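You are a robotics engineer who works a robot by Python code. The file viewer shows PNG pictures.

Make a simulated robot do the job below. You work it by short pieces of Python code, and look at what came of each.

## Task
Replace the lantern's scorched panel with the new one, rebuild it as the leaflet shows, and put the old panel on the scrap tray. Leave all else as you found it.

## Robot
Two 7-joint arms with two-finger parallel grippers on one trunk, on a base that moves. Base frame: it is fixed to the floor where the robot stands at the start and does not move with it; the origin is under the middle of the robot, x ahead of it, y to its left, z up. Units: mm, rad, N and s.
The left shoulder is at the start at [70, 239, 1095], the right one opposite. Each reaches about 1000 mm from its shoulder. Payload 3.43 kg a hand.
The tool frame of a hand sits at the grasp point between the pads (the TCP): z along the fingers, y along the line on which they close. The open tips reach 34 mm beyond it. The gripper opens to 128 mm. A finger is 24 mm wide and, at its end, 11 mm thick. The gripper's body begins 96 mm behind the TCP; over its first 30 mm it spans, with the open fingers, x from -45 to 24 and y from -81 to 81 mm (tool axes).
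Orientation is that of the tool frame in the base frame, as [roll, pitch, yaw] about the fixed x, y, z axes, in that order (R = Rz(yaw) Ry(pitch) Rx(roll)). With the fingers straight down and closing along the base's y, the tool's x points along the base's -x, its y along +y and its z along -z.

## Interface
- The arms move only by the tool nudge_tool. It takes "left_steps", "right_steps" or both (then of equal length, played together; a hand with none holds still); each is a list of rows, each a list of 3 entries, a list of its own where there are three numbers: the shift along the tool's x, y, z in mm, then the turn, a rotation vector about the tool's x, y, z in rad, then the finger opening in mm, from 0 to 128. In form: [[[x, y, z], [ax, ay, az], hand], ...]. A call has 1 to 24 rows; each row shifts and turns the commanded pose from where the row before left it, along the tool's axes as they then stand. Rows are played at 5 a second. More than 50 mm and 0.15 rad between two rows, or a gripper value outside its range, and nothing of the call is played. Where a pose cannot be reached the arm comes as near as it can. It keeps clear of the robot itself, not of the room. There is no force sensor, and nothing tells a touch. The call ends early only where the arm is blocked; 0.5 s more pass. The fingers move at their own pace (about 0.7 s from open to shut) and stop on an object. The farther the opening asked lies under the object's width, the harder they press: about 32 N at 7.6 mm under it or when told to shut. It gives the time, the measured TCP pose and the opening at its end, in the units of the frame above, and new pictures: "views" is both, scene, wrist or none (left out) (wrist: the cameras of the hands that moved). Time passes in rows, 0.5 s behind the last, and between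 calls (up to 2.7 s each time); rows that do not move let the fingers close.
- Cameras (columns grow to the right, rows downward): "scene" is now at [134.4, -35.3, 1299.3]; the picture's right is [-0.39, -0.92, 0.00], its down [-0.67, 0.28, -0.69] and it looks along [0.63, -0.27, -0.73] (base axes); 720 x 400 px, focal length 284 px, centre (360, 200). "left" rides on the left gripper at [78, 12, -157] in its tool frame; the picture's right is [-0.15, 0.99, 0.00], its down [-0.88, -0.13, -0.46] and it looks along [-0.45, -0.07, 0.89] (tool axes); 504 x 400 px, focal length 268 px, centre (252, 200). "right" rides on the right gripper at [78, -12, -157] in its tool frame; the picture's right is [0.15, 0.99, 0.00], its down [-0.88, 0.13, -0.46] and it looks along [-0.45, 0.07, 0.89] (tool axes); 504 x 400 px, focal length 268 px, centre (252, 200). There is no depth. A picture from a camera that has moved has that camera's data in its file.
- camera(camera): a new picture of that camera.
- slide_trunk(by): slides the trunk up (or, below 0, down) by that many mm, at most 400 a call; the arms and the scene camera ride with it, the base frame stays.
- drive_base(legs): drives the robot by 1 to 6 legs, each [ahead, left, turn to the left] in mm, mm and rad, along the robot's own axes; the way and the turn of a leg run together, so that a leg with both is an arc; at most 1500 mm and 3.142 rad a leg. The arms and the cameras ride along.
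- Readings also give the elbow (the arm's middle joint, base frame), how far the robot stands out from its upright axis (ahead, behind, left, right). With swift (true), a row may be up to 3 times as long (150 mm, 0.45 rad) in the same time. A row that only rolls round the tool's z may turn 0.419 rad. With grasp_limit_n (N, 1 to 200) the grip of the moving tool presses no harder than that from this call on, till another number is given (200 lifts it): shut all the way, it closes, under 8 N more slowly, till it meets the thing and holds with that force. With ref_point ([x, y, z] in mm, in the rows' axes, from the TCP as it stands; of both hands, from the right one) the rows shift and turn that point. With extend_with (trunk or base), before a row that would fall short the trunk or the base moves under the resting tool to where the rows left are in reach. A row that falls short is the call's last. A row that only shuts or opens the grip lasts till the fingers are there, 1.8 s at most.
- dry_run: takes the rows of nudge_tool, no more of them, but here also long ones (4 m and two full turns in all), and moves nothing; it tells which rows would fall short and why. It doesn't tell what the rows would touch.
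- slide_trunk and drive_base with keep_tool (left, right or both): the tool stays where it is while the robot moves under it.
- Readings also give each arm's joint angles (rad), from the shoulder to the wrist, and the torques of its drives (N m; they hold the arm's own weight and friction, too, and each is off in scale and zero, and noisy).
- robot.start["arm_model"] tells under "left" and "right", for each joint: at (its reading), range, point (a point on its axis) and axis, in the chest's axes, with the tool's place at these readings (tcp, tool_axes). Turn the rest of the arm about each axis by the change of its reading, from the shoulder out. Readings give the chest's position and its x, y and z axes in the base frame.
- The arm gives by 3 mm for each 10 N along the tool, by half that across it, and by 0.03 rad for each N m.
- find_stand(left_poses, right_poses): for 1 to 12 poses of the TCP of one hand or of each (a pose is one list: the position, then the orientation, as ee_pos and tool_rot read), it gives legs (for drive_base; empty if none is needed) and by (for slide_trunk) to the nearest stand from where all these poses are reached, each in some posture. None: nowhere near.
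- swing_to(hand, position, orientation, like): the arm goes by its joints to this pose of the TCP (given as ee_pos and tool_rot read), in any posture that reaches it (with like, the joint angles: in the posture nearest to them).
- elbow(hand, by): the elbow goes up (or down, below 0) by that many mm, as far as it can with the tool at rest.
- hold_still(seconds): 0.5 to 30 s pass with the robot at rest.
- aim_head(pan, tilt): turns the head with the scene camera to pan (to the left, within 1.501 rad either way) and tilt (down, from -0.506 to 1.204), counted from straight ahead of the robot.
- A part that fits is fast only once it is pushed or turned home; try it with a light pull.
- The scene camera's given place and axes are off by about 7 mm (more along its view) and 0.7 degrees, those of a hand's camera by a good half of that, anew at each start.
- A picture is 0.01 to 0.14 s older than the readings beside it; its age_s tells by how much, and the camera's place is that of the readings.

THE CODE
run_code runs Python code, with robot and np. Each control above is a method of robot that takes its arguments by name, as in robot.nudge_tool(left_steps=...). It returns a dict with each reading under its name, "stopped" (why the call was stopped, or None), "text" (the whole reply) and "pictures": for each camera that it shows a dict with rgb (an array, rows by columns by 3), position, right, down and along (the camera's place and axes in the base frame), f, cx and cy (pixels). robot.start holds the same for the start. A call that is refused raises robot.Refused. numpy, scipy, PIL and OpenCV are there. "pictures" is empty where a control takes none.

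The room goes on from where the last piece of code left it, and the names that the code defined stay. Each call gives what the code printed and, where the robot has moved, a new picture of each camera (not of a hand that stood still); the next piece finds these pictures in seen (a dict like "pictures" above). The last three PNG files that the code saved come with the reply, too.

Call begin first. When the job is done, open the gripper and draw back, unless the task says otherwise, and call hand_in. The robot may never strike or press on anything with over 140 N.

Request:
begin()

```text
The code runs in /workdir/runs/start0.
clock: 0.0
left_ee_pos: [729.6, 73.6, 1046.9]
left_tool_rot: [3.138, -0.003, -3.141]
left_gripper_width: 128.1
left_joint angles: [1.658, 0.168, -1.114, 1.021, 1.388, -2.014, 0.833]
left_joint torques: [32.13, -0.59, 9.86, 3.3, 0.43, -0.27, -0.12]
left_elbow: [491.9, 281.7, 1149.4]
right_ee_pos: [415.0, -317.6, 1050.3]
right_tool_rot: [3.141, -0.002, -3.141]
right_gripper_width: 128.1
right_joint angles: [1.66, 1.051, -1.028, 2.246, -1.121, 2.009, -1.831]
right_joint torques: [14.09, 0.01, 6.81, -5.36, 0.07, 0.12, 0.23]
right_elbow: [306.5, -598.8, 1134.7]
trunk travel left (down, up): [-575.0, 365.0]
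robot x, y, heading: [-1.2, 5.0, 0.002]
stands out: [788.0, 299.0, 368.0, 678.0]
chest position: [5.2, -1.4, 1094.6]
chest axes: [[1.0, 0.0, -0.0043], [0.0, 1.0, 0.0013], [0.0043, -0.0013, 1.0]]
head pan, tilt: [-0.403, 0.812]
at 0 s; pictures: scene, right, left
```

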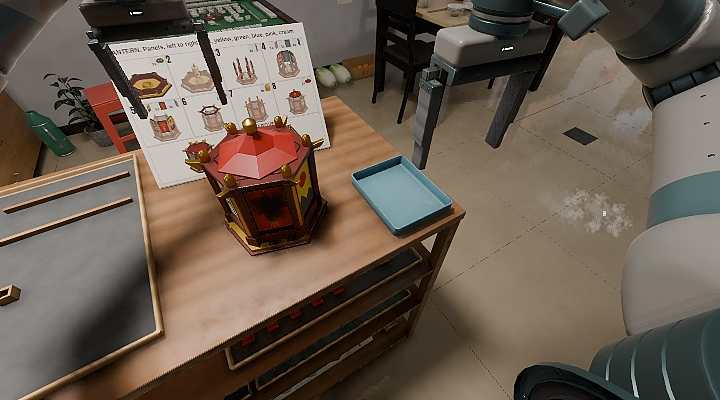

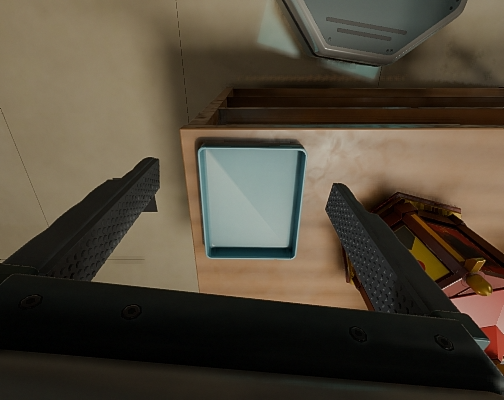

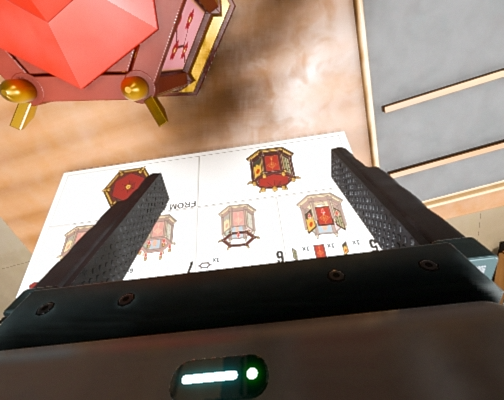

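```python
import numpy as np, cv2, json
from PIL import Image
print({k:v for k,v in robot.start.items() if k not in('pictures','text')})
for k,p in robot.start['pictures'].items():
    print(k,{a:b for a,b in p.items() if a!='rgb'})
print([m for m in dir(robot) if not m.startswith('_')])
im=robot.start['pictures']['scene']['rgb']
Image.fromarray(im[0:280,80:400]).resize((1280,1120),Image.LANCZOS).save('a.png')
```

```text
{'stopped': None, 'clock': 0.0, 'left_ee_pos': [729.6, 73.6, 1046.9], 'left_tool_rot': [3.138, -0.003, -3.141], 'left_gripper_width': 128.1, 'left_joint angles': [1.658, 0.168, -1.114, 1.021, 1.388, -2.014, 0.833], 'left_joint torques': [32.13, -0.59, 9.86, 3.3, 0.43, -0.27, -0.12], 'left_elbow': [491.9, 281.7, 1149.4], 'right_ee_pos': [415.0, -317.6, 1050.3], 'right_tool_rot': [3.141, -0.002, -3.141], 'right_gripper_width': 128.1, 'right_joint angles': [1.66, 1.051, -1.028, 2.246, -1.121, 2.009, -1.831], 'right_joint torques': [14.09, 0.01, 6.81, -5.36, 0.07, 0.12, 0.23], 'right_elbow': [306.5, -598.8, 1134.7], 'trunk travel left (down, up)': [-575.0, 365.0], 'robot x, y, heading': [-1.2, 5.0, 0.002], 'stands out': [788.0, 299.0, 368.0, 678.0], 'chest position': [5.2, -1.4, 1094.6], 'chest axes': [[1.0, 0.0, -0.0043], [0.0, 1.0, 0.0013], [0.0043, -0.0013, 1.0]], 'head pan, tilt': [-0.403, 0.812], 'arm_model': {'left': {'at': [1.65894, 0.1672, -1.11387, 1.02102, 1.38719, -2.01481, 0.83305], 'range': [[-1.15192, 2.96706], [-0.40143, 2.56563], [-2.56563, 2.56563], [0.03491, 2.51327], [-2.86234, 2.86234], [-2.00713, 2.00713], [-3.00197, 3.00197]], 'point': [[65.3, 164.7, 0.4], [65.3, 240.9, 0.3], [191.5, 262.3, 12.0], [489.5, 283.4, 54.0], [580.1, 231.3, 95.6], [718.6, 78.6, 195.1], [719.0, 78.5, 140.1]], 'axis': [[0.0, -1.0, 0.0013], [-0.0922, 0.0013, 0.9957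], [-0.9818, -0.1666, -0.0907], [0.1559, -0.4363, -0.8862], [-0.6051, 0.6669, -0.4348], [-0.7391, -0.6735, -0.0044], [-0.0072, 0.0013, 1.0]], 'slides': [False, False, False, False, False, False, False], 'tcp': [720.3, 78.3, -40.8], 'tool_axes': [[-1.0, -0.0013, -0.0072], [-0.0013, 1.0, -0.0013], [0.0072, -0.0013, -1.0]]}, 'right': {'at': [1.65928, 1.04999, -1.0287, 2.24676, -1.12068, 2.00922, -1.83155], 'range': [[-1.15192, 2.96706], [-0.40143, 2.56563], [-2.56563, 2.56563], [0.03491, 2.51327], [-2.86234, 2.86234], [-2.00713, 2.00713], [-3.00197, 3.00197]], 'point': [[65.3, -161.9, 0.9], [65.3, -238.0, 1.0], [129.0, -349.5, 7.0], [300.1, -595.7, 40.2], [351.7, -514.7, 99.0], [404.3, -314.3, 196.1], [404.7, -314.4, 141.1]], 'axis': [[0.0, -1.0, 0.0013], [0.0926, -0.0013, -0.9957], [0.4954, -0.8674, 0.0472], [-0.5249, -0.2556, 0.8118], [0.23, 0.8757, 0.4245], [-0.9662, 0.2575, -0.0078], [0.0075, -0.002, -1.0]], 'slides': [False, False, False, False, False, False, False], 'tcp': [406.1, -314.7, -39.9], 'tool_axes': [[-1.0, -0.0003, -0.0075], [-0.0003, 1.0, -0.002], [0.0075, -0.002, -1.0]]}}}
scene {'position': array([ 134.4,  -35.3, 1299.3]), 'right': array([-3.916e-01, -9.201e-01,  5.000e-04]), 'down': array([-0.6702,  0.2849, -0.6853]), 'along': array([ 0.6304, -0.2687, -0.7282]), 'f': 284.4, 'cx': 360.0, 'cy': 200.0, 'age_s': 0.039}
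right {'position': array([ 337.9, -329.2, 1207.4]), 'right': array([-1.460e-01,  9.893e-01,  6.000e-04]), 'down': array([0.8817, 0.1298, 0.4537]), 'along': array([ 0.4488,  0.0667, -0.8912]), 'f': 267.6, 'cx': 252.0, 'cy': 200.0, 'age_s': 0.028}
left {'position': array([ 651.6,   85.9, 1205. ]), 'right': array([0.1466, 0.9892, 0.0022]), 'down': array([ 0.8814, -0.1316,  0.4536]), 'along': array([ 0.449 , -0.0646, -0.8912]), 'f': 267.6, 'cx': 252.0, 'cy': 200.0, 'age_s': 0.053}
['Refused', 'start']
at 0 s; pictures: a.png
```

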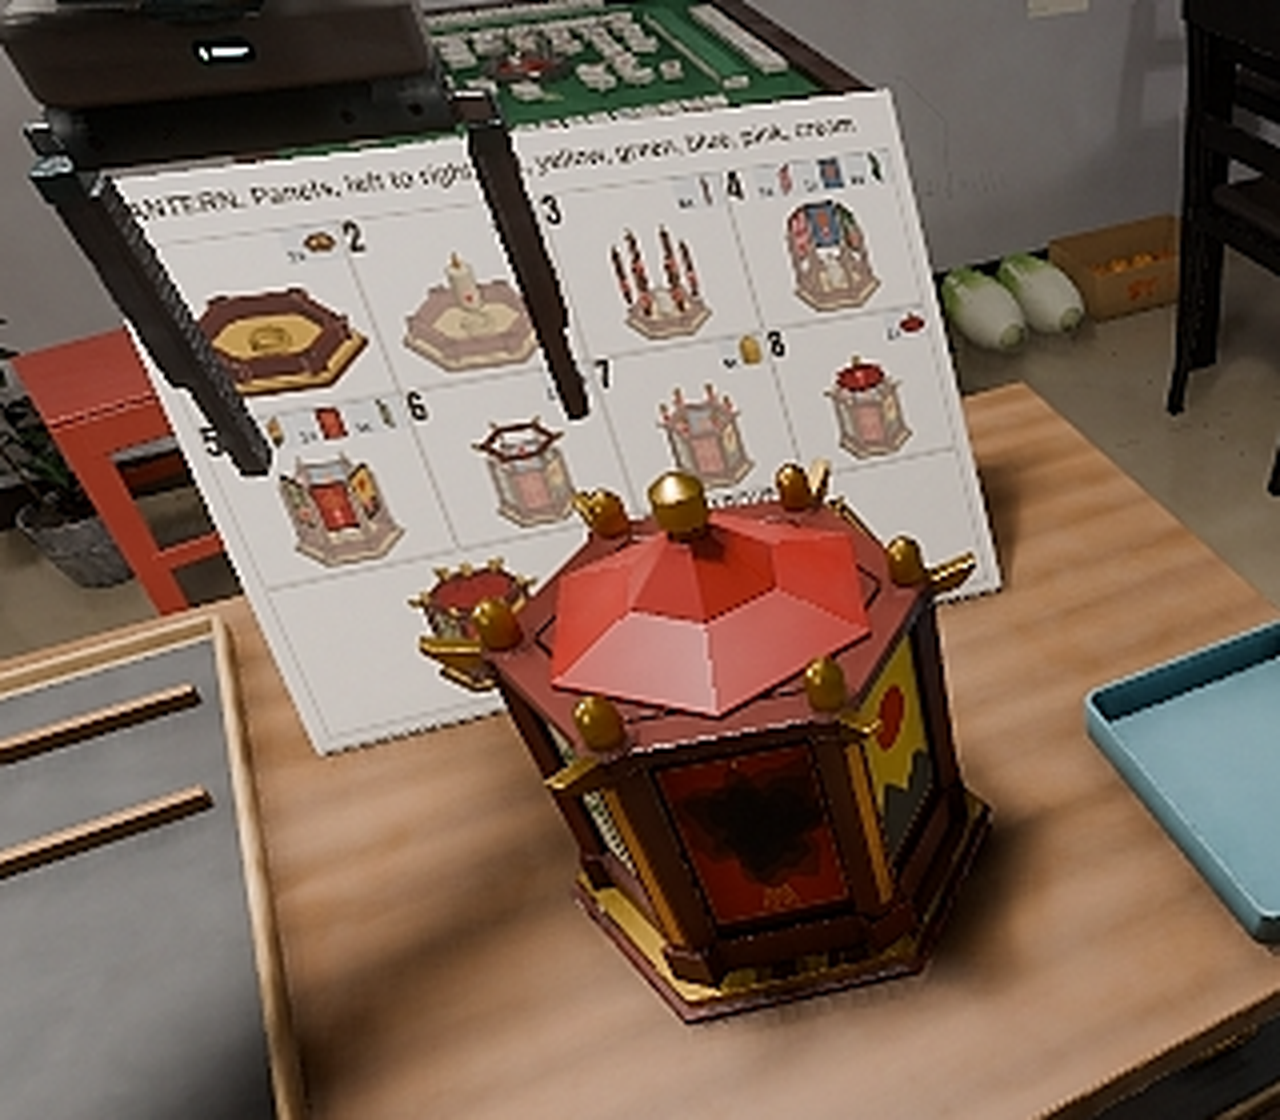

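```python
from scipy.spatial.transform import Rotation as Rot
np.set_printoptions(precision=3,suppress=True,linewidth=150)
S={'last':robot.start}
def upd(r):
    if 'left_ee_pos' in r or 'right_ee_pos' in r:
        d=dict(S['last']); d.update(r); S['last']=d
    if r.get('stopped'): print('STOPPED:',r['stopped'])
    return r
def pose(h):
    r=S['last']
    return np.array(r[h+'_ee_pos'],float), Rot.from_euler('xyz',r[h+'_tool_rot']).as_matrix()
def ray(p,u,v):
    d=np.array(p['along'])+np.array(p['right'])*(u-p['cx'])/p['f']+np.array(p['down'])*(v-p['cy'])/p['f']
    return np.array(p['position'],float), d/np.linalg.norm(d)
def onz(p,u,v,z):
    o,d=ray(p,u,v); return o+d*(z-o[2])/d[2]
def proj(p,X):
    X=np.array(X,float)-np.array(p['position'])
    z=X@np.array(p['along'])
    return np.stack([p['cx']+p['f']*(X@np.array(p['right']))/z,p['cy']+p['f']*(X@np.array(p['down']))/z],-1)
def tri(obs):
    A=np.zeros((3,3));b=np.zeros(3)
    for p,u,v in obs:
        o,d=ray(p,u,v);M=np.eye(3)-np.outer(d,d);A+=M;b+=M@o
    X=np.linalg.solve(A,b)
    return X,[np.round(proj(p,X)-[u,v],1) for p,u,v in obs]
def crop(p,x0,y0,x1,y1,s,name,grid=False,gamma=1.0,pts=None):
    rgb=p['rgb'] if isinstance(p,dict) else p
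    im=rgb[y0:y1,x0:x1]
    if gamma!=1: im=(255*(im/255.)**gamma).astype(np.uint8)
    im=cv2.resize(np.ascontiguousarray(im),None,fx=s,fy=s,interpolation=cv2.INTER_CUBIC)
    if grid:
        g=grid if grid is not True else 20
        for x in range((x0//g+1)*g,x1,g):
            X=int((x-x0+.5)*s); cv2.line(im,(X,0),(X,8),(0,255,255),1); cv2.putText(im,str(x),(X-12,20),0,0.4,(0,255,255),1)
            for y in range((y0//g+1)*g,y1,g):
                cv2.circle(im,(X,int((y-y0+.5)*s)),1,(0,255,255),-1)
        for y in range((y0//g+1)*g,y1,g):
            Y=int((y-y0+.5)*s); cv2.line(im,(0,Y),(8,Y),(0,255,255),1); cv2.putText(im,str(y),(10,Y+4),0,0.4,(0,255,255),1)
    if pts is not None:
        for u,v in pts:
            cv2.drawMarker(im,(int((u-x0+.5)*s),int((v-y0+.5)*s)),(0,255,0),cv2.MARKER_CROSS,10,1)
    if name: Image.fromarray(im).save(name)
    return im
P={}
P['s0']=robot.start['pictures']['scene'];P['r0']=robot.start['pictures']['right'];P['l0']=robot.start['pictures']['left']
r=upd(robot.aim_head(pan=0.5,tilt=0.8)); P['s1']=r['pictures']['scene']; print(r['text'])
crop(P['s1'],0,0,720,400,2,'a.png')
r=upd(robot.aim_head(pan=0.1,tilt=1.1)); P['s2']=r['pictures']['scene']
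crop(P['s2'],0,0,720,400,2,'b.png')
```

```text
clock: 1.6
left_ee_pos: [730.0, 73.5, 1046.9]
left_tool_rot: [3.138, -0.003, -3.141]
left_gripper_width: 128.1
left_joint angles: [1.66, 0.166, -1.115, 1.018, 1.386, -2.016, 0.831]
left_joint torques: [31.62, -1.07, 10.51, 3.48, 0.51, -0.37, -0.13]
left_elbow: [494.4, 281.0, 1148.1]
right_ee_pos: [414.8, -317.7, 1049.9]
right_tool_rot: [3.14, -0.002, -3.141]
right_gripper_width: 128.1
right_joint angles: [1.658, 1.051, -1.028, 2.246, -1.121, 2.009, -1.833]
right_joint torques: [13.92, -0.67, 7.17, -4.99, 0.11, 0.06, 0.19]
right_elbow: [307.3, -597.8, 1132.9]
trunk travel left (down, up): [-575.0, 365.0]
robot x, y, heading: [-1.2, 5.0, 0.002]
stands out: [788.0, 299.0, 367.0, 679.0]
chest position: [5.2, -1.4, 1094.6]
chest axes: [[1.0, 0.0, -0.0043], [0.0, 1.0, 0.0013], [0.0043, -0.0013, 1.0]]
head pan, tilt: [0.497, 0.799]
at 3 s; pictures: scene, a.png, b.png
```

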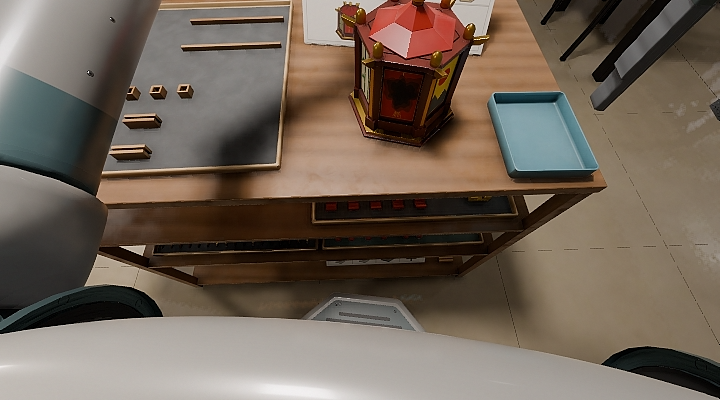

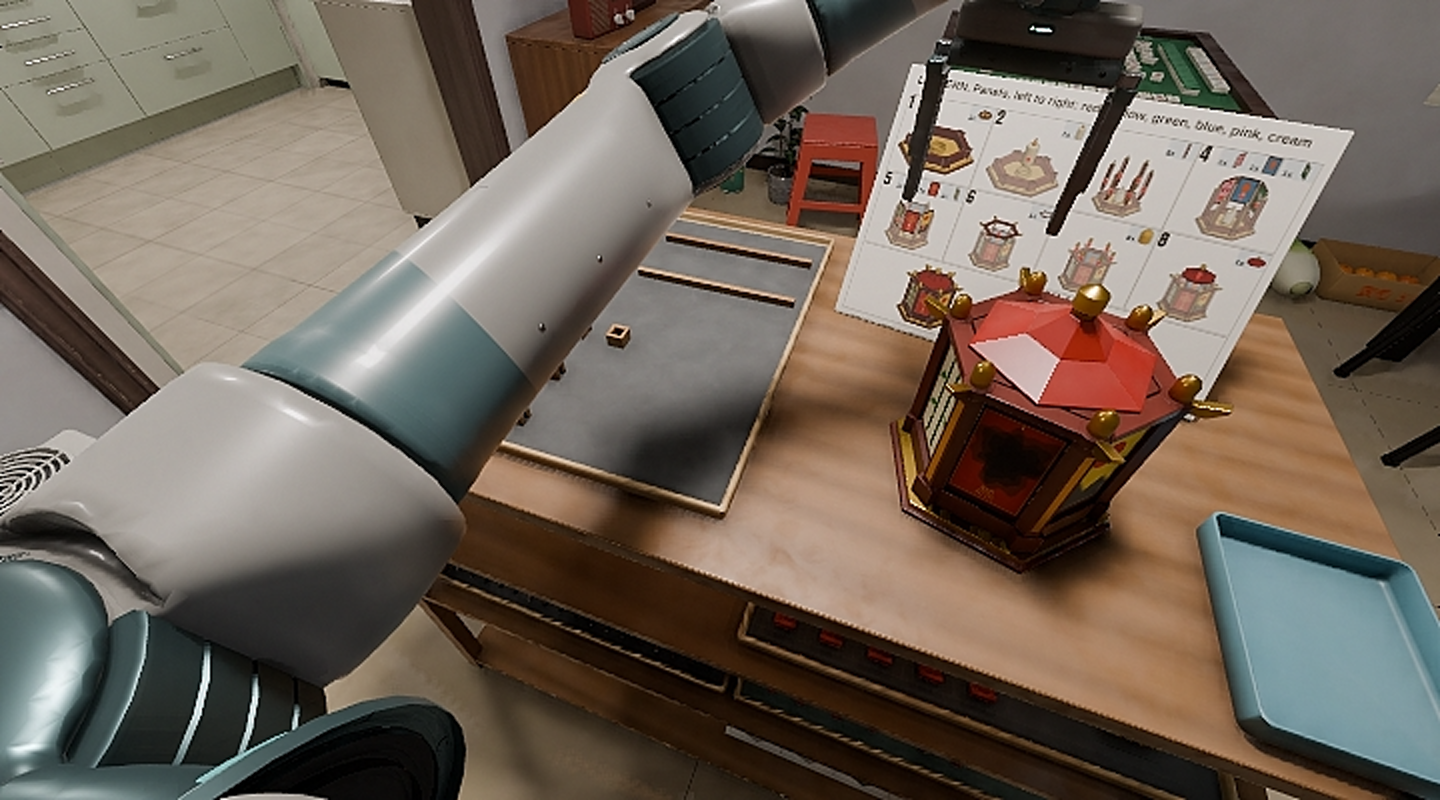

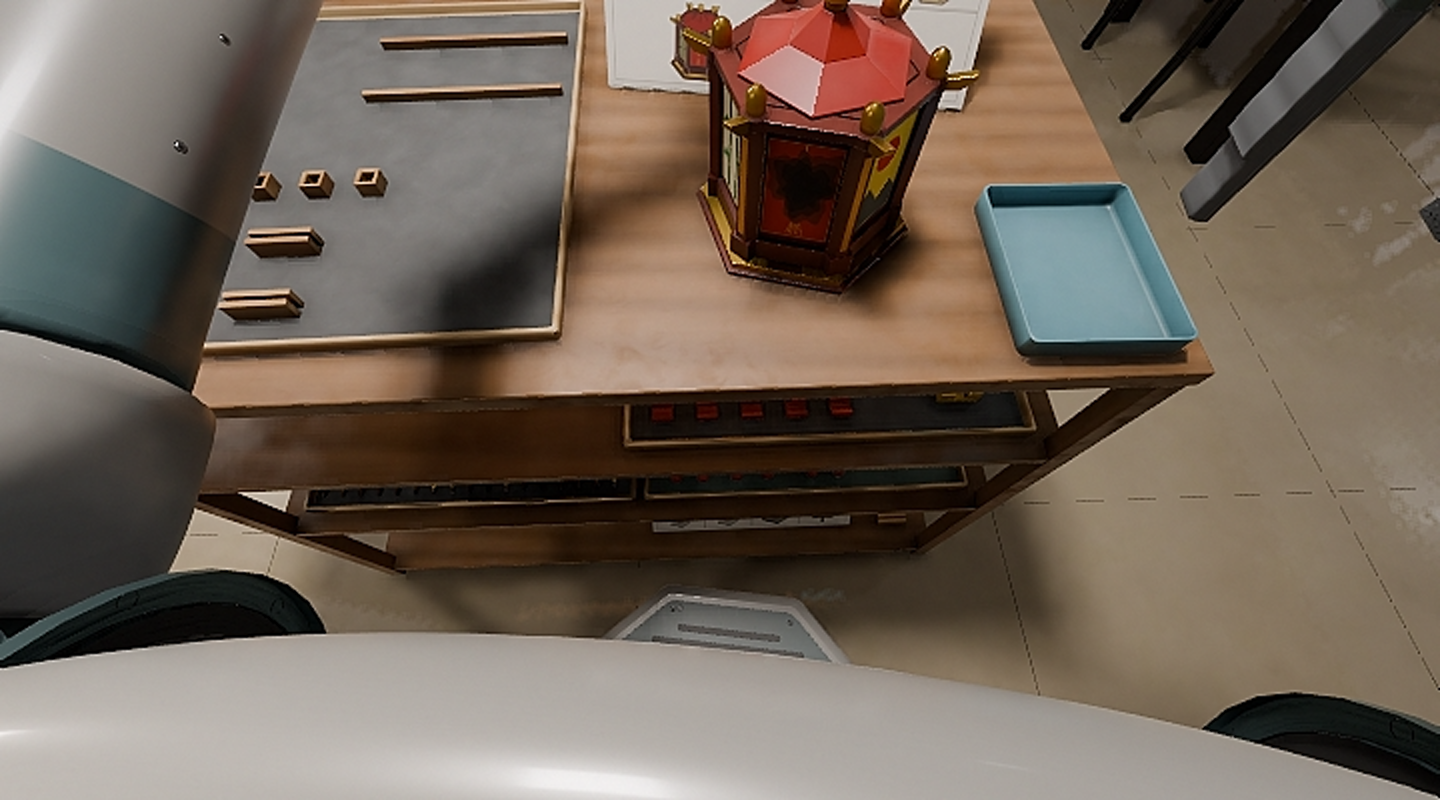

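```python
print(tri([(P['s0'],466,212),(P['r0'],181,128),(P['s2'],606,186)]))
# knob at the lantern top
print(tri([(P['s0'],249.5,124),(P['s1'],546,150)]))
for nm,uv in dict(tb_far=(336,96),leafL=(160,188),leafR=(330,147),trayFR=(163,335),trayBR=(135,154)).items():
    print(nm,onz(P['s0'],*uv,750),onz(P['s0'],*uv,780))
crop(P['l0'],0,100,504,330,3,'a.png')
```

```text
(array([ 429.981, -420.808,  815.144]), [array([-0.3, -1.4]), array([-1.5, -3.6]), array([-2.5, -0.7])])
(array([ 530.042,  -29.941, 1072.256]), [array([0.4, 1.7]), array([ 0.9, -1.7])])
tb_far [1179.232 -374.831  750.   ] [1122.168 -356.288  780.   ]
leafL [867.756 252.31  750.   ] [827.703 236.602 780.   ]
leafR [ 863.033 -240.86   750.   ] [ 823.239 -229.634  780.   ]
trayFR [438.552 227.338 750.   ] [421.94  212.994 780.   ]
trayBR [1066.816  332.066  750.   ] [1015.892  312.002  780.   ]
at 3 s; pictures: a.png
```

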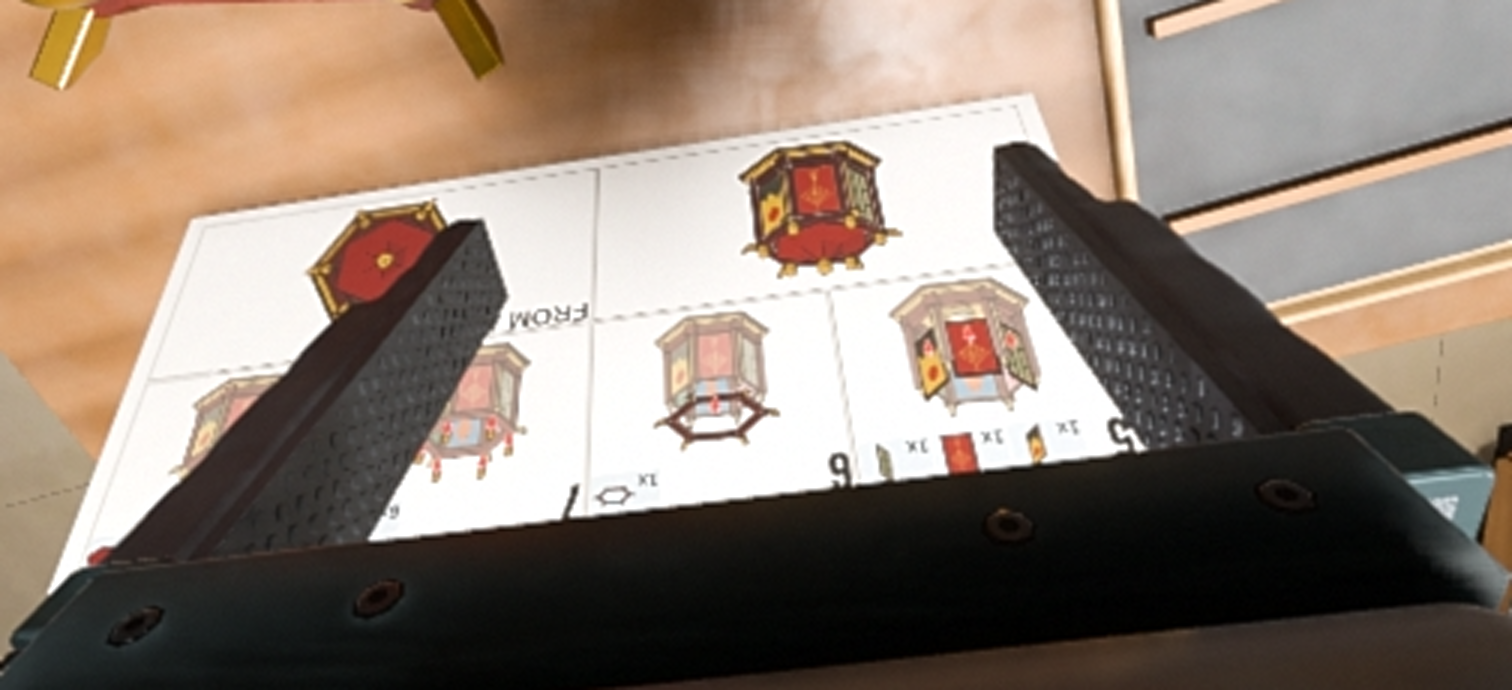

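```python
G={'left':128,'right':128}
def Rdown(yaw=0.0):
    # fingers down; yaw=0: tool x along -X (camera on the robot's side), y along +Y
    return Rot.from_euler('z',yaw).as_matrix()@np.diag([-1.,1,-1])
def rows_to(p0,R0,p1,R1,g,step=40,astep=0.12,n=None):
    p1=np.array(p1,float)
    rv=Rot.from_matrix(R0.T@R1).as_rotvec()
    if n is None: n=int(max(1,np.ceil(np.linalg.norm(p1-p0)/step),np.ceil(np.linalg.norm(rv)/astep)))
    rows=[];R=R0.copy()
    for i in range(n):
        rows.append([(R.T@(p1-p0)/n).tolist(),(rv/n).tolist(),float(g)])
        R=R@Rot.from_rotvec(rv/n).as_matrix()
    return rows
def play(h,rows,views=None,**kw):
    r=None
    for i in range(0,len(rows),24):
        a={h+'_steps':rows[i:i+24]}
        if views and i+24>=len(rows): a['views']=views
        r=upd(robot.nudge_tool(**a,**kw))
        if r.get('stopped'): break
    return r
def go(h,p=None,R=None,g=None,step=40,astep=0.12,views=None,quiet=False,**kw):
    p0,R0=pose(h)
    if p is None:p=p0
    if R is None:R=R0
    if g is not None: G[h]=g
    r=play(h,rows_to(p0,R0,p,R,G[h],step,astep),views,**kw)
    p1,R1=pose(h)
    if not quiet: print(h,'at',p1,'err',np.round(p1-np.array(p),1),'rot err',np.round(Rot.from_matrix(R1@R.T).as_rotvec(),3),'w',r[h+'_gripper_width'])
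    return r
def cam(c):
    r=robot.camera(camera=c); return r['pictures'][c]
def eul(R): return Rot.from_matrix(R).as_euler('xyz').tolist()
r=go('left',[700,110,1170],Rdown())
r=go('left',[620,440,1170],Rdown(),views='both')
print(r['text'])
P['l1']=r['pictures']['left']
r=upd(robot.aim_head(pan=0.15,tilt=0.6)); P['s3']=r['pictures']['scene']
crop(P['s3'],240,60,520,300,5,'a.png')
```

```text
left at [ 697.6  114.7 1170.7] err [-2.4  4.7  0.7] rot err [-0.005 -0.     0.002] w 128.1
left at [ 619.6  439.4 1171.5] err [-0.4 -0.6  1.5] rot err [0.001 0.001 0.   ] w 128.1
clock: 7.9
left_ee_pos: [619.6, 439.4, 1171.5]
left_tool_rot: [3.141, -0.001, 3.142]
left_gripper_width: 128.1
left_joint angles: [2.293, 0.829, -1.944, 1.253, 1.967, -1.885, 0.396]
left_joint torques: [21.72, -12.5, 10.73, -1.1, 0.41, -0.26, -0.09]
left_elbow: [313.2, 534.6, 1289.4]
right_ee_pos: [415.4, -316.4, 1050.5]
right_tool_rot: [3.141, -0.002, -3.141]
right_gripper_width: 128.1
right_joint angles: [1.656, 1.051, -1.028, 2.244, -1.122, 2.009, -1.834]
right_joint torques: [14.26, -0.17, 7.22, -4.75, 0.09, 0.15, 0.19]
right_elbow: [306.8, -596.5, 1132.0]
left joints allow a turn about the tool's z of: [3.316, -2.793]
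trunk travel left (down, up): [-575.0, 365.0]
robot x, y, heading: [-1.2, 5.0, 0.002]
stands out: [671.0, 299.0, 614.0, 677.0]
chest position: [3.2, -0.1, 1095.2]
chest axes: [[1.0, 0.0001, -0.0036], [-0.0001, 1.0, 0.0], [0.0036, 0.0, 1.0]]
head pan, tilt: [0.099, 1.098]
at 9 s; pictures: scene, left, a.png
```

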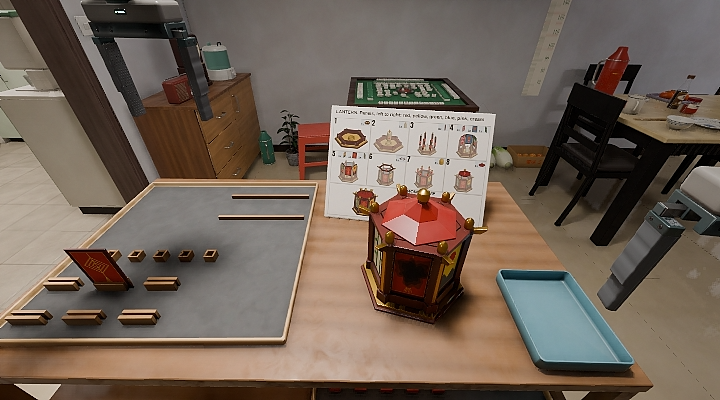

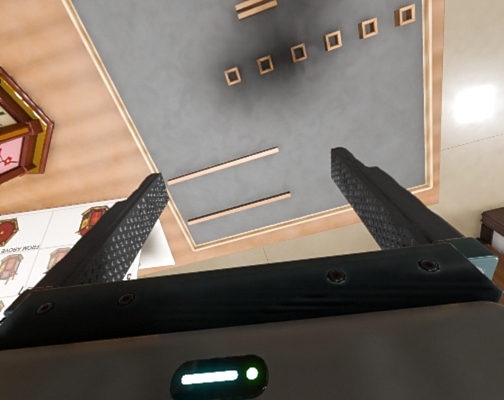

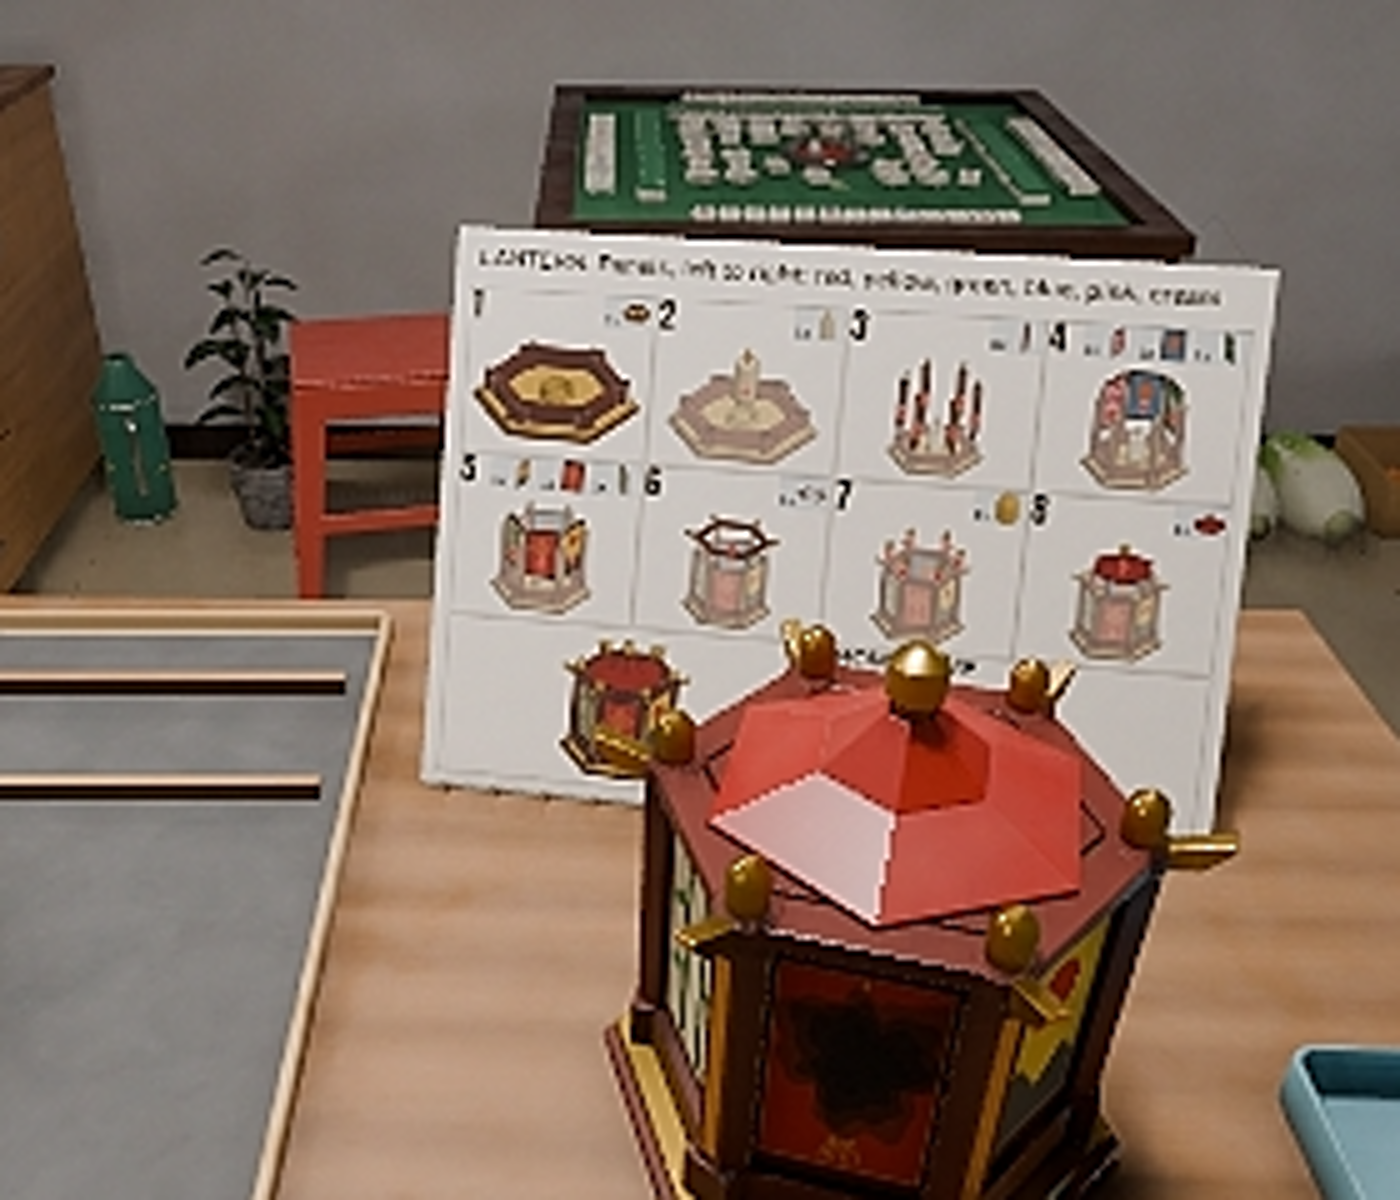

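```python
zt=818
bl=onz(P['s3'],324.5,216,zt);print('bl',bl,onz(P['s0'],160,188,zt),onz(P['l0'],345,131,zt))
br=onz(P['s0'],330,147,zt);print('br',br,onz(P['l0'],64,172,zt))
print(tri([(P['s3'],324.5,216),(P['s0'],160,188),(P['l0'],344,131)]))
print(tri([(P['s0'],330,147),(P['l0'],64,172)]))
# top corners: lie in the vertical plane through the bottom corner, normal to the bottom edge
e=(bl-br)/np.linalg.norm(bl-br)
for nm,c,uv in(('tl',bl,(332,105)),('tr',br,(496,114))):
    o,d=ray(P['s3'],*uv);t=(c-o)@e/(d@e);print(nm,o+t*d)
o,d=ray(P['s3'],332,105)
crop(P['s3'],0,170,330,400,4,'a.png',grid=True)
```

```text
bl [768.238 211.266 818.   ] [776.971 216.706 818.   ] [756.353 206.185 818.   ]
br [ 772.833 -215.413  818.   ] [ 756.06  -221.073  818.   ]
(array([751.191, 204.098, 834.371]), [array([ 0.5, -0.7]), array([1.8, 0.6]), array([ 3.2, -0.8])])
(array([ 752.08 , -209.335,  833.343]), [array([-0.1,  0.1]), array([-0.2,  0.1])])
tl [ 934.283  213.054 1083.469]
tr [ 893.71  -214.111 1091.519]
at 9 s; pictures: a.png
```

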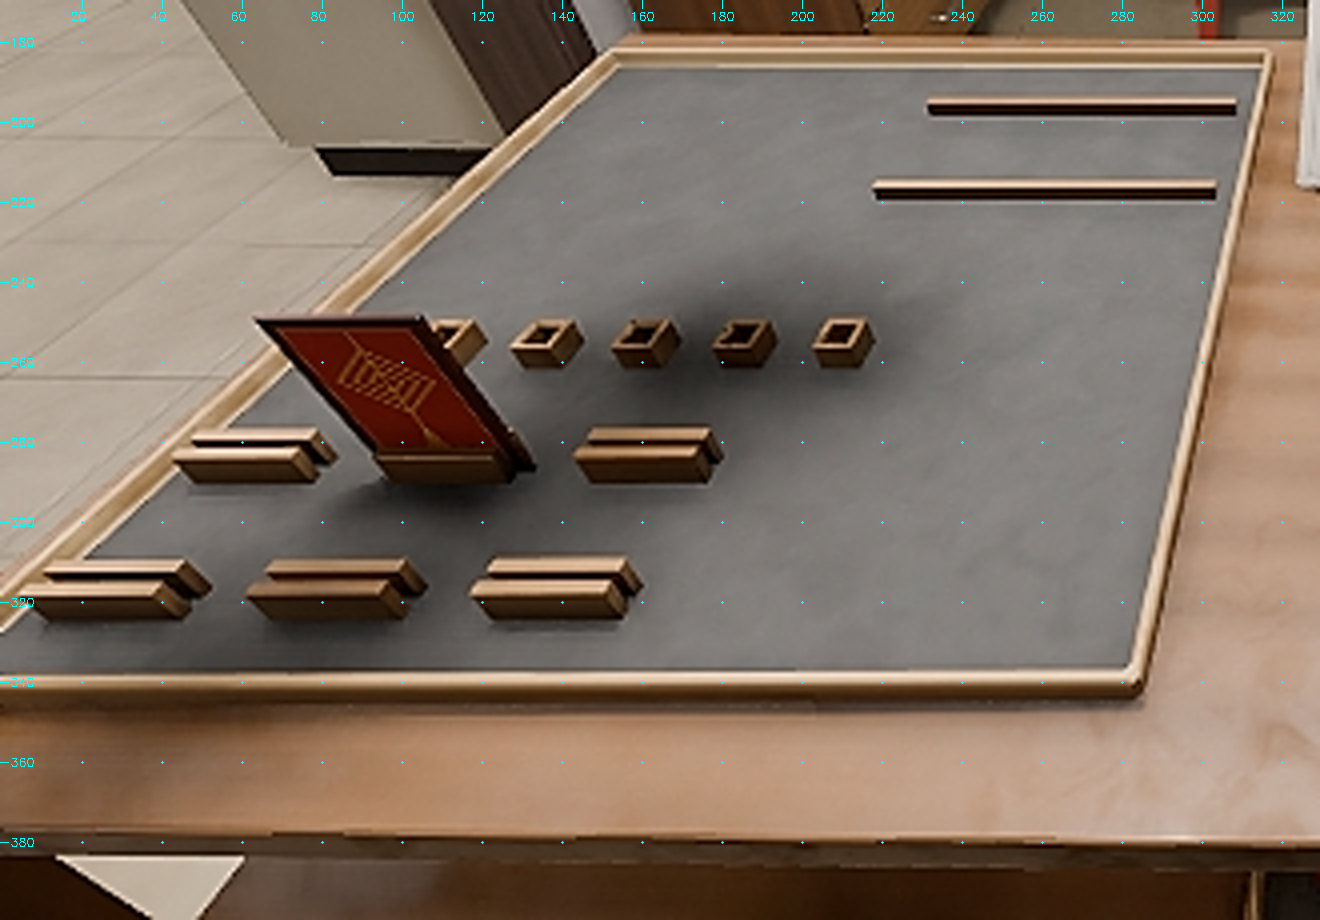

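```python
r=upd(robot.slide_trunk(by=180)); print(pose('right')[0],pose('left')[0])
CO={'left':np.array([78,12,-157.]),'right':np.array([78,-12,-157.])}
def Rp(th,yaw=0): return Rot.from_euler('z',yaw).as_matrix()@Rot.from_euler('y',-th).as_matrix()@Rdown()
R=Rp(np.radians(20),0)
C=np.array([650,-100,1180.]); T=C-R@CO['right'];print(T)
go('right',[T[0],T[1],1230],R)
r=go('right',T,R,views='both'); P['r1']=r['pictures']['right']
print(r['right_elbow'],r['right_joint angles'])
crop(P['r1']['rgb'][::-1,::-1],0,120,504,400,3,'a.png')
```

```text
[ 415.4 -316.4 1230.3] [ 620.6  440.3 1348.9]
[ 776.993  -88.    1059.146]
right at [ 776.6  -87.  1230.8] err [-0.4  1.   0.8] rot err [-0.003  0.005 -0.002] w 128.1
right at [ 777.1  -88.1 1059.1] err [ 0.1 -0.1 -0. ] rot err [ 0.002 -0.006 -0.001] w 128.1
[484.4, -358.9, 1286.8] [1.6, 0.354, -1.599, 1.365, -1.845, 1.368, -2.1]
at 17 s; pictures: scene, right, left, a.png
```

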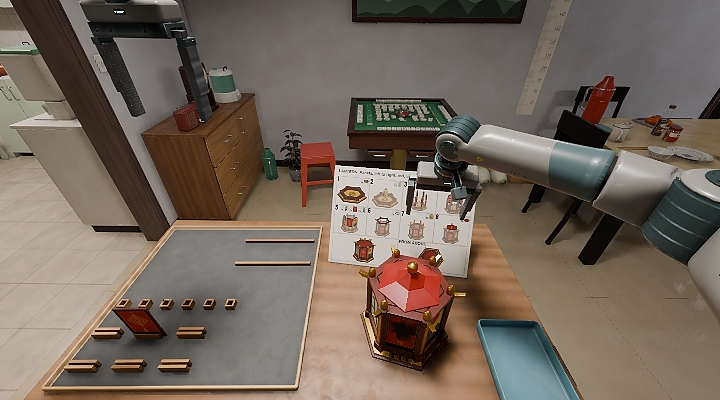

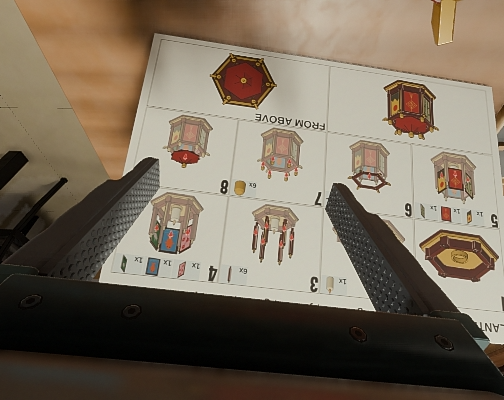

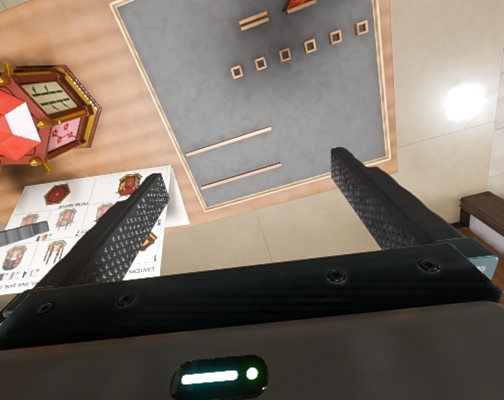

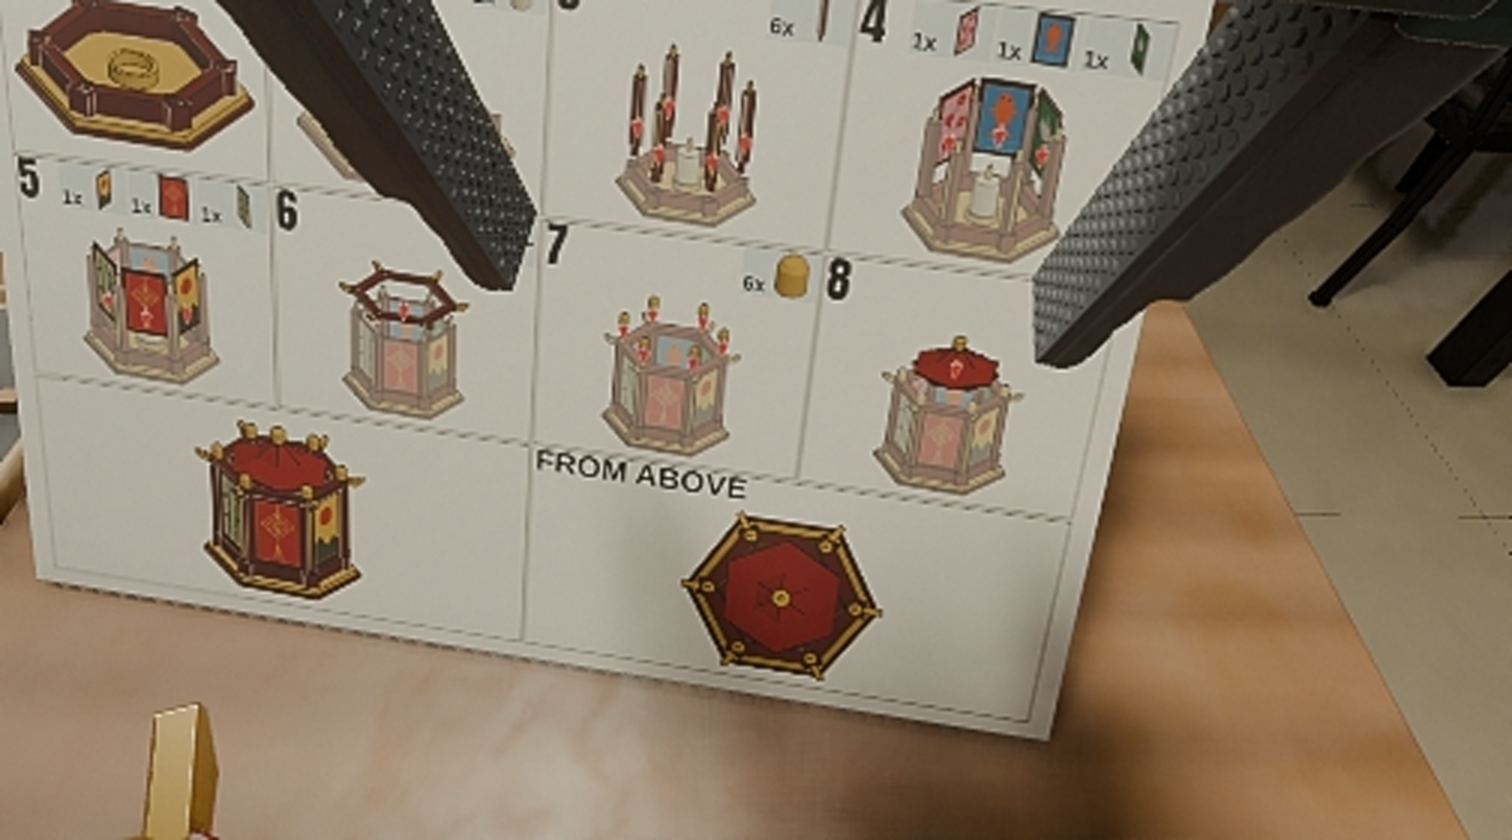

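```python
r=go('right',[762,-80,1015],R,views='wrist'); P['r2']=r['pictures']['right']
crop(P['r2']['rgb'][::-1,::-1],130,140,400,360,5,'a.png')
r=go('right',[762,110,1015],R,views='wrist'); P['r3']=r['pictures']['right']
crop(P['r3']['rgb'][::-1,::-1],130,140,400,360,5,'b.png')
```

```text
right at [ 763.   -80.8 1015.6] err [ 1.  -0.8  0.6] rot err [ 0.002 -0.004  0.   ] w 128.1
right at [ 761.3  110.5 1016.1] err [-0.7  0.5  1.1] rot err [-0.001  0.003  0.   ] w 128.1
at 19 s; pictures: scene, right, a.png, b.png
```

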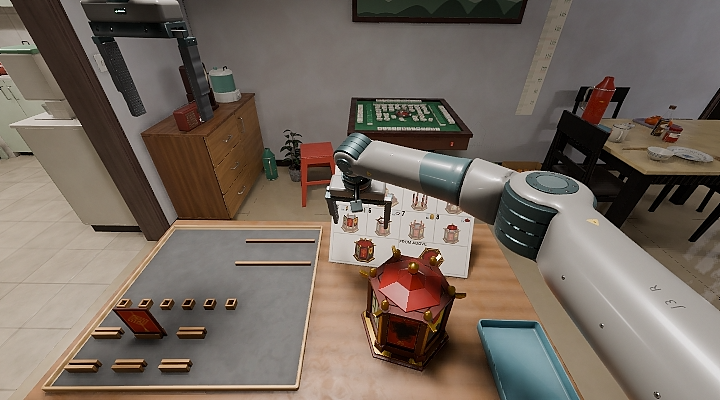

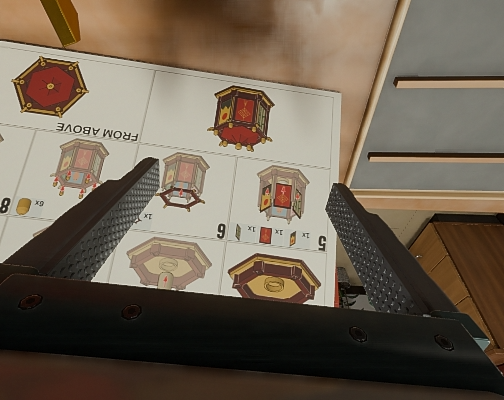

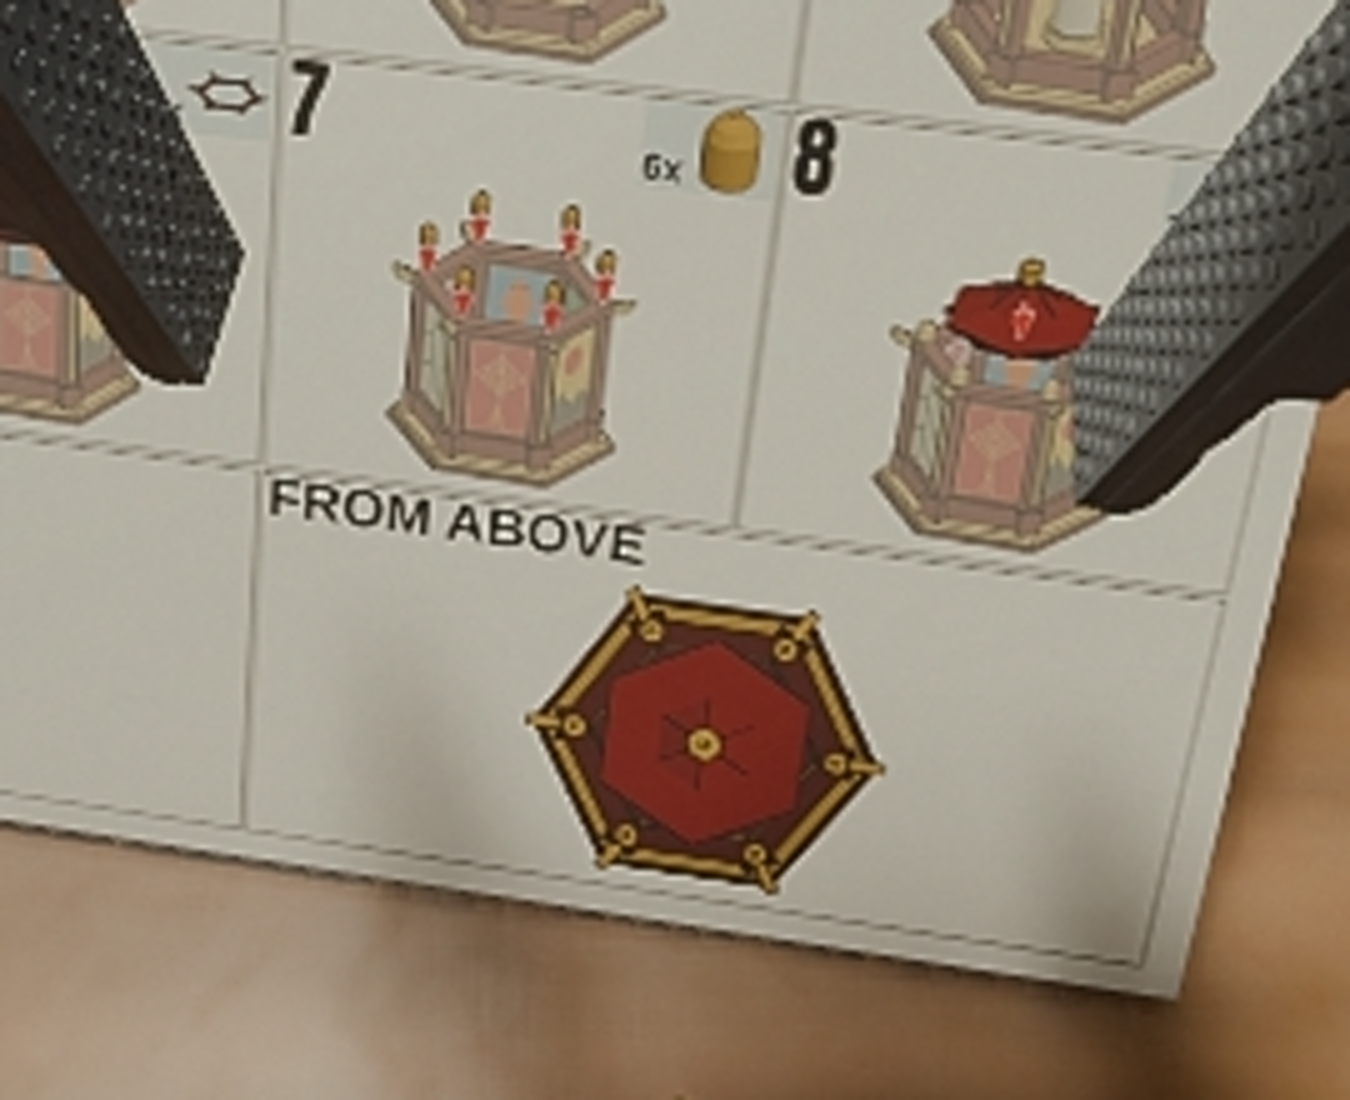

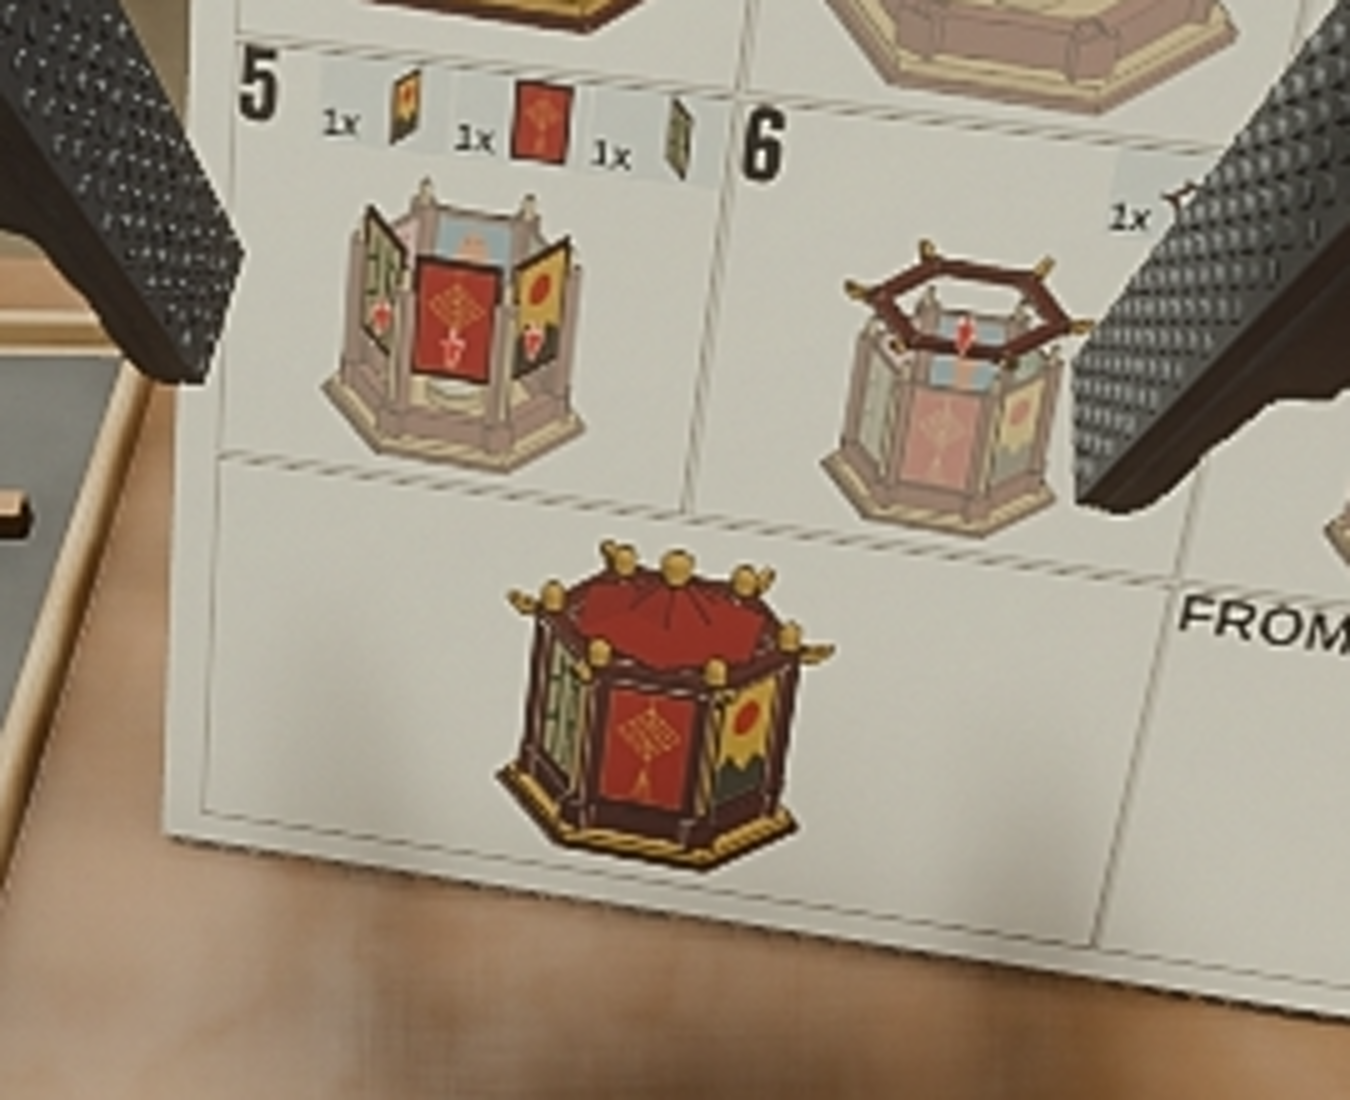

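```python
V=[]  # calibration views
def snap(h,name=None):
    r=upd(robot.hold_still(seconds=0.5))
    p=cam(h); p['tcp'],p['R']=pose(h); p['hand']=h; p['name']=name
    if name:P[name]=p
    return p
go('right',[762,60,1180],R)
go('right',[530,-30,1170],Rdown())
p=snap('right','ra0');V.append(p)
print(S['last']['text'])
crop(p,100,0,420,260,4,'a.png',grid=True)
```

```text
right at [ 762.1   61.1 1178.1] err [ 0.1  1.1 -1.9] rot err [0.002 0.001 0.001] w 128.1
right at [ 529.2  -32.3 1169.8] err [-0.8 -2.3 -0.2] rot err [-0.009  0.    -0.001] w 128.1
clock: 23.1
left_ee_pos: [620.0, 441.8, 1350.7]
left_tool_rot: [-3.141, -0.001, 3.142]
left_gripper_width: 128.1
left_joint angles: [2.304, 0.829, -1.957, 1.258, 1.974, -1.878, 0.398]
left_joint torques: [21.83, -11.61, 10.86, -0.99, 0.37, -0.17, -0.14]
left_elbow: [310.0, 534.6, 1474.5]
right_ee_pos: [528.8, -32.4, 1169.9]
right_tool_rot: [-3.135, -0.001, 3.142]
right_gripper_width: 128.1
right_joint angles: [1.735, 0.363, -1.41, 1.855, -1.361, 1.74, -1.62]
right_joint torques: [22.55, 0.93, 9.47, -3.42, 0.21, 0.15, 0.24]
right_elbow: [474.8, -364.5, 1349.4]
trunk travel left (down, up): [-755.0, 185.0]
robot x, y, heading: [-1.2, 5.0, 0.002]
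stands out: [672.0, 299.0, 616.0, 426.0]
chest position: [4.6, 0.7, 1275.5]
chest axes: [[1.0, -0.0001, -0.0041], [0.0001, 1.0, -0.0011], [0.0041, 0.0011, 1.0]]
head pan, tilt: [0.15, 0.602]
at 23 s; pictures: scene, right, a.png
```

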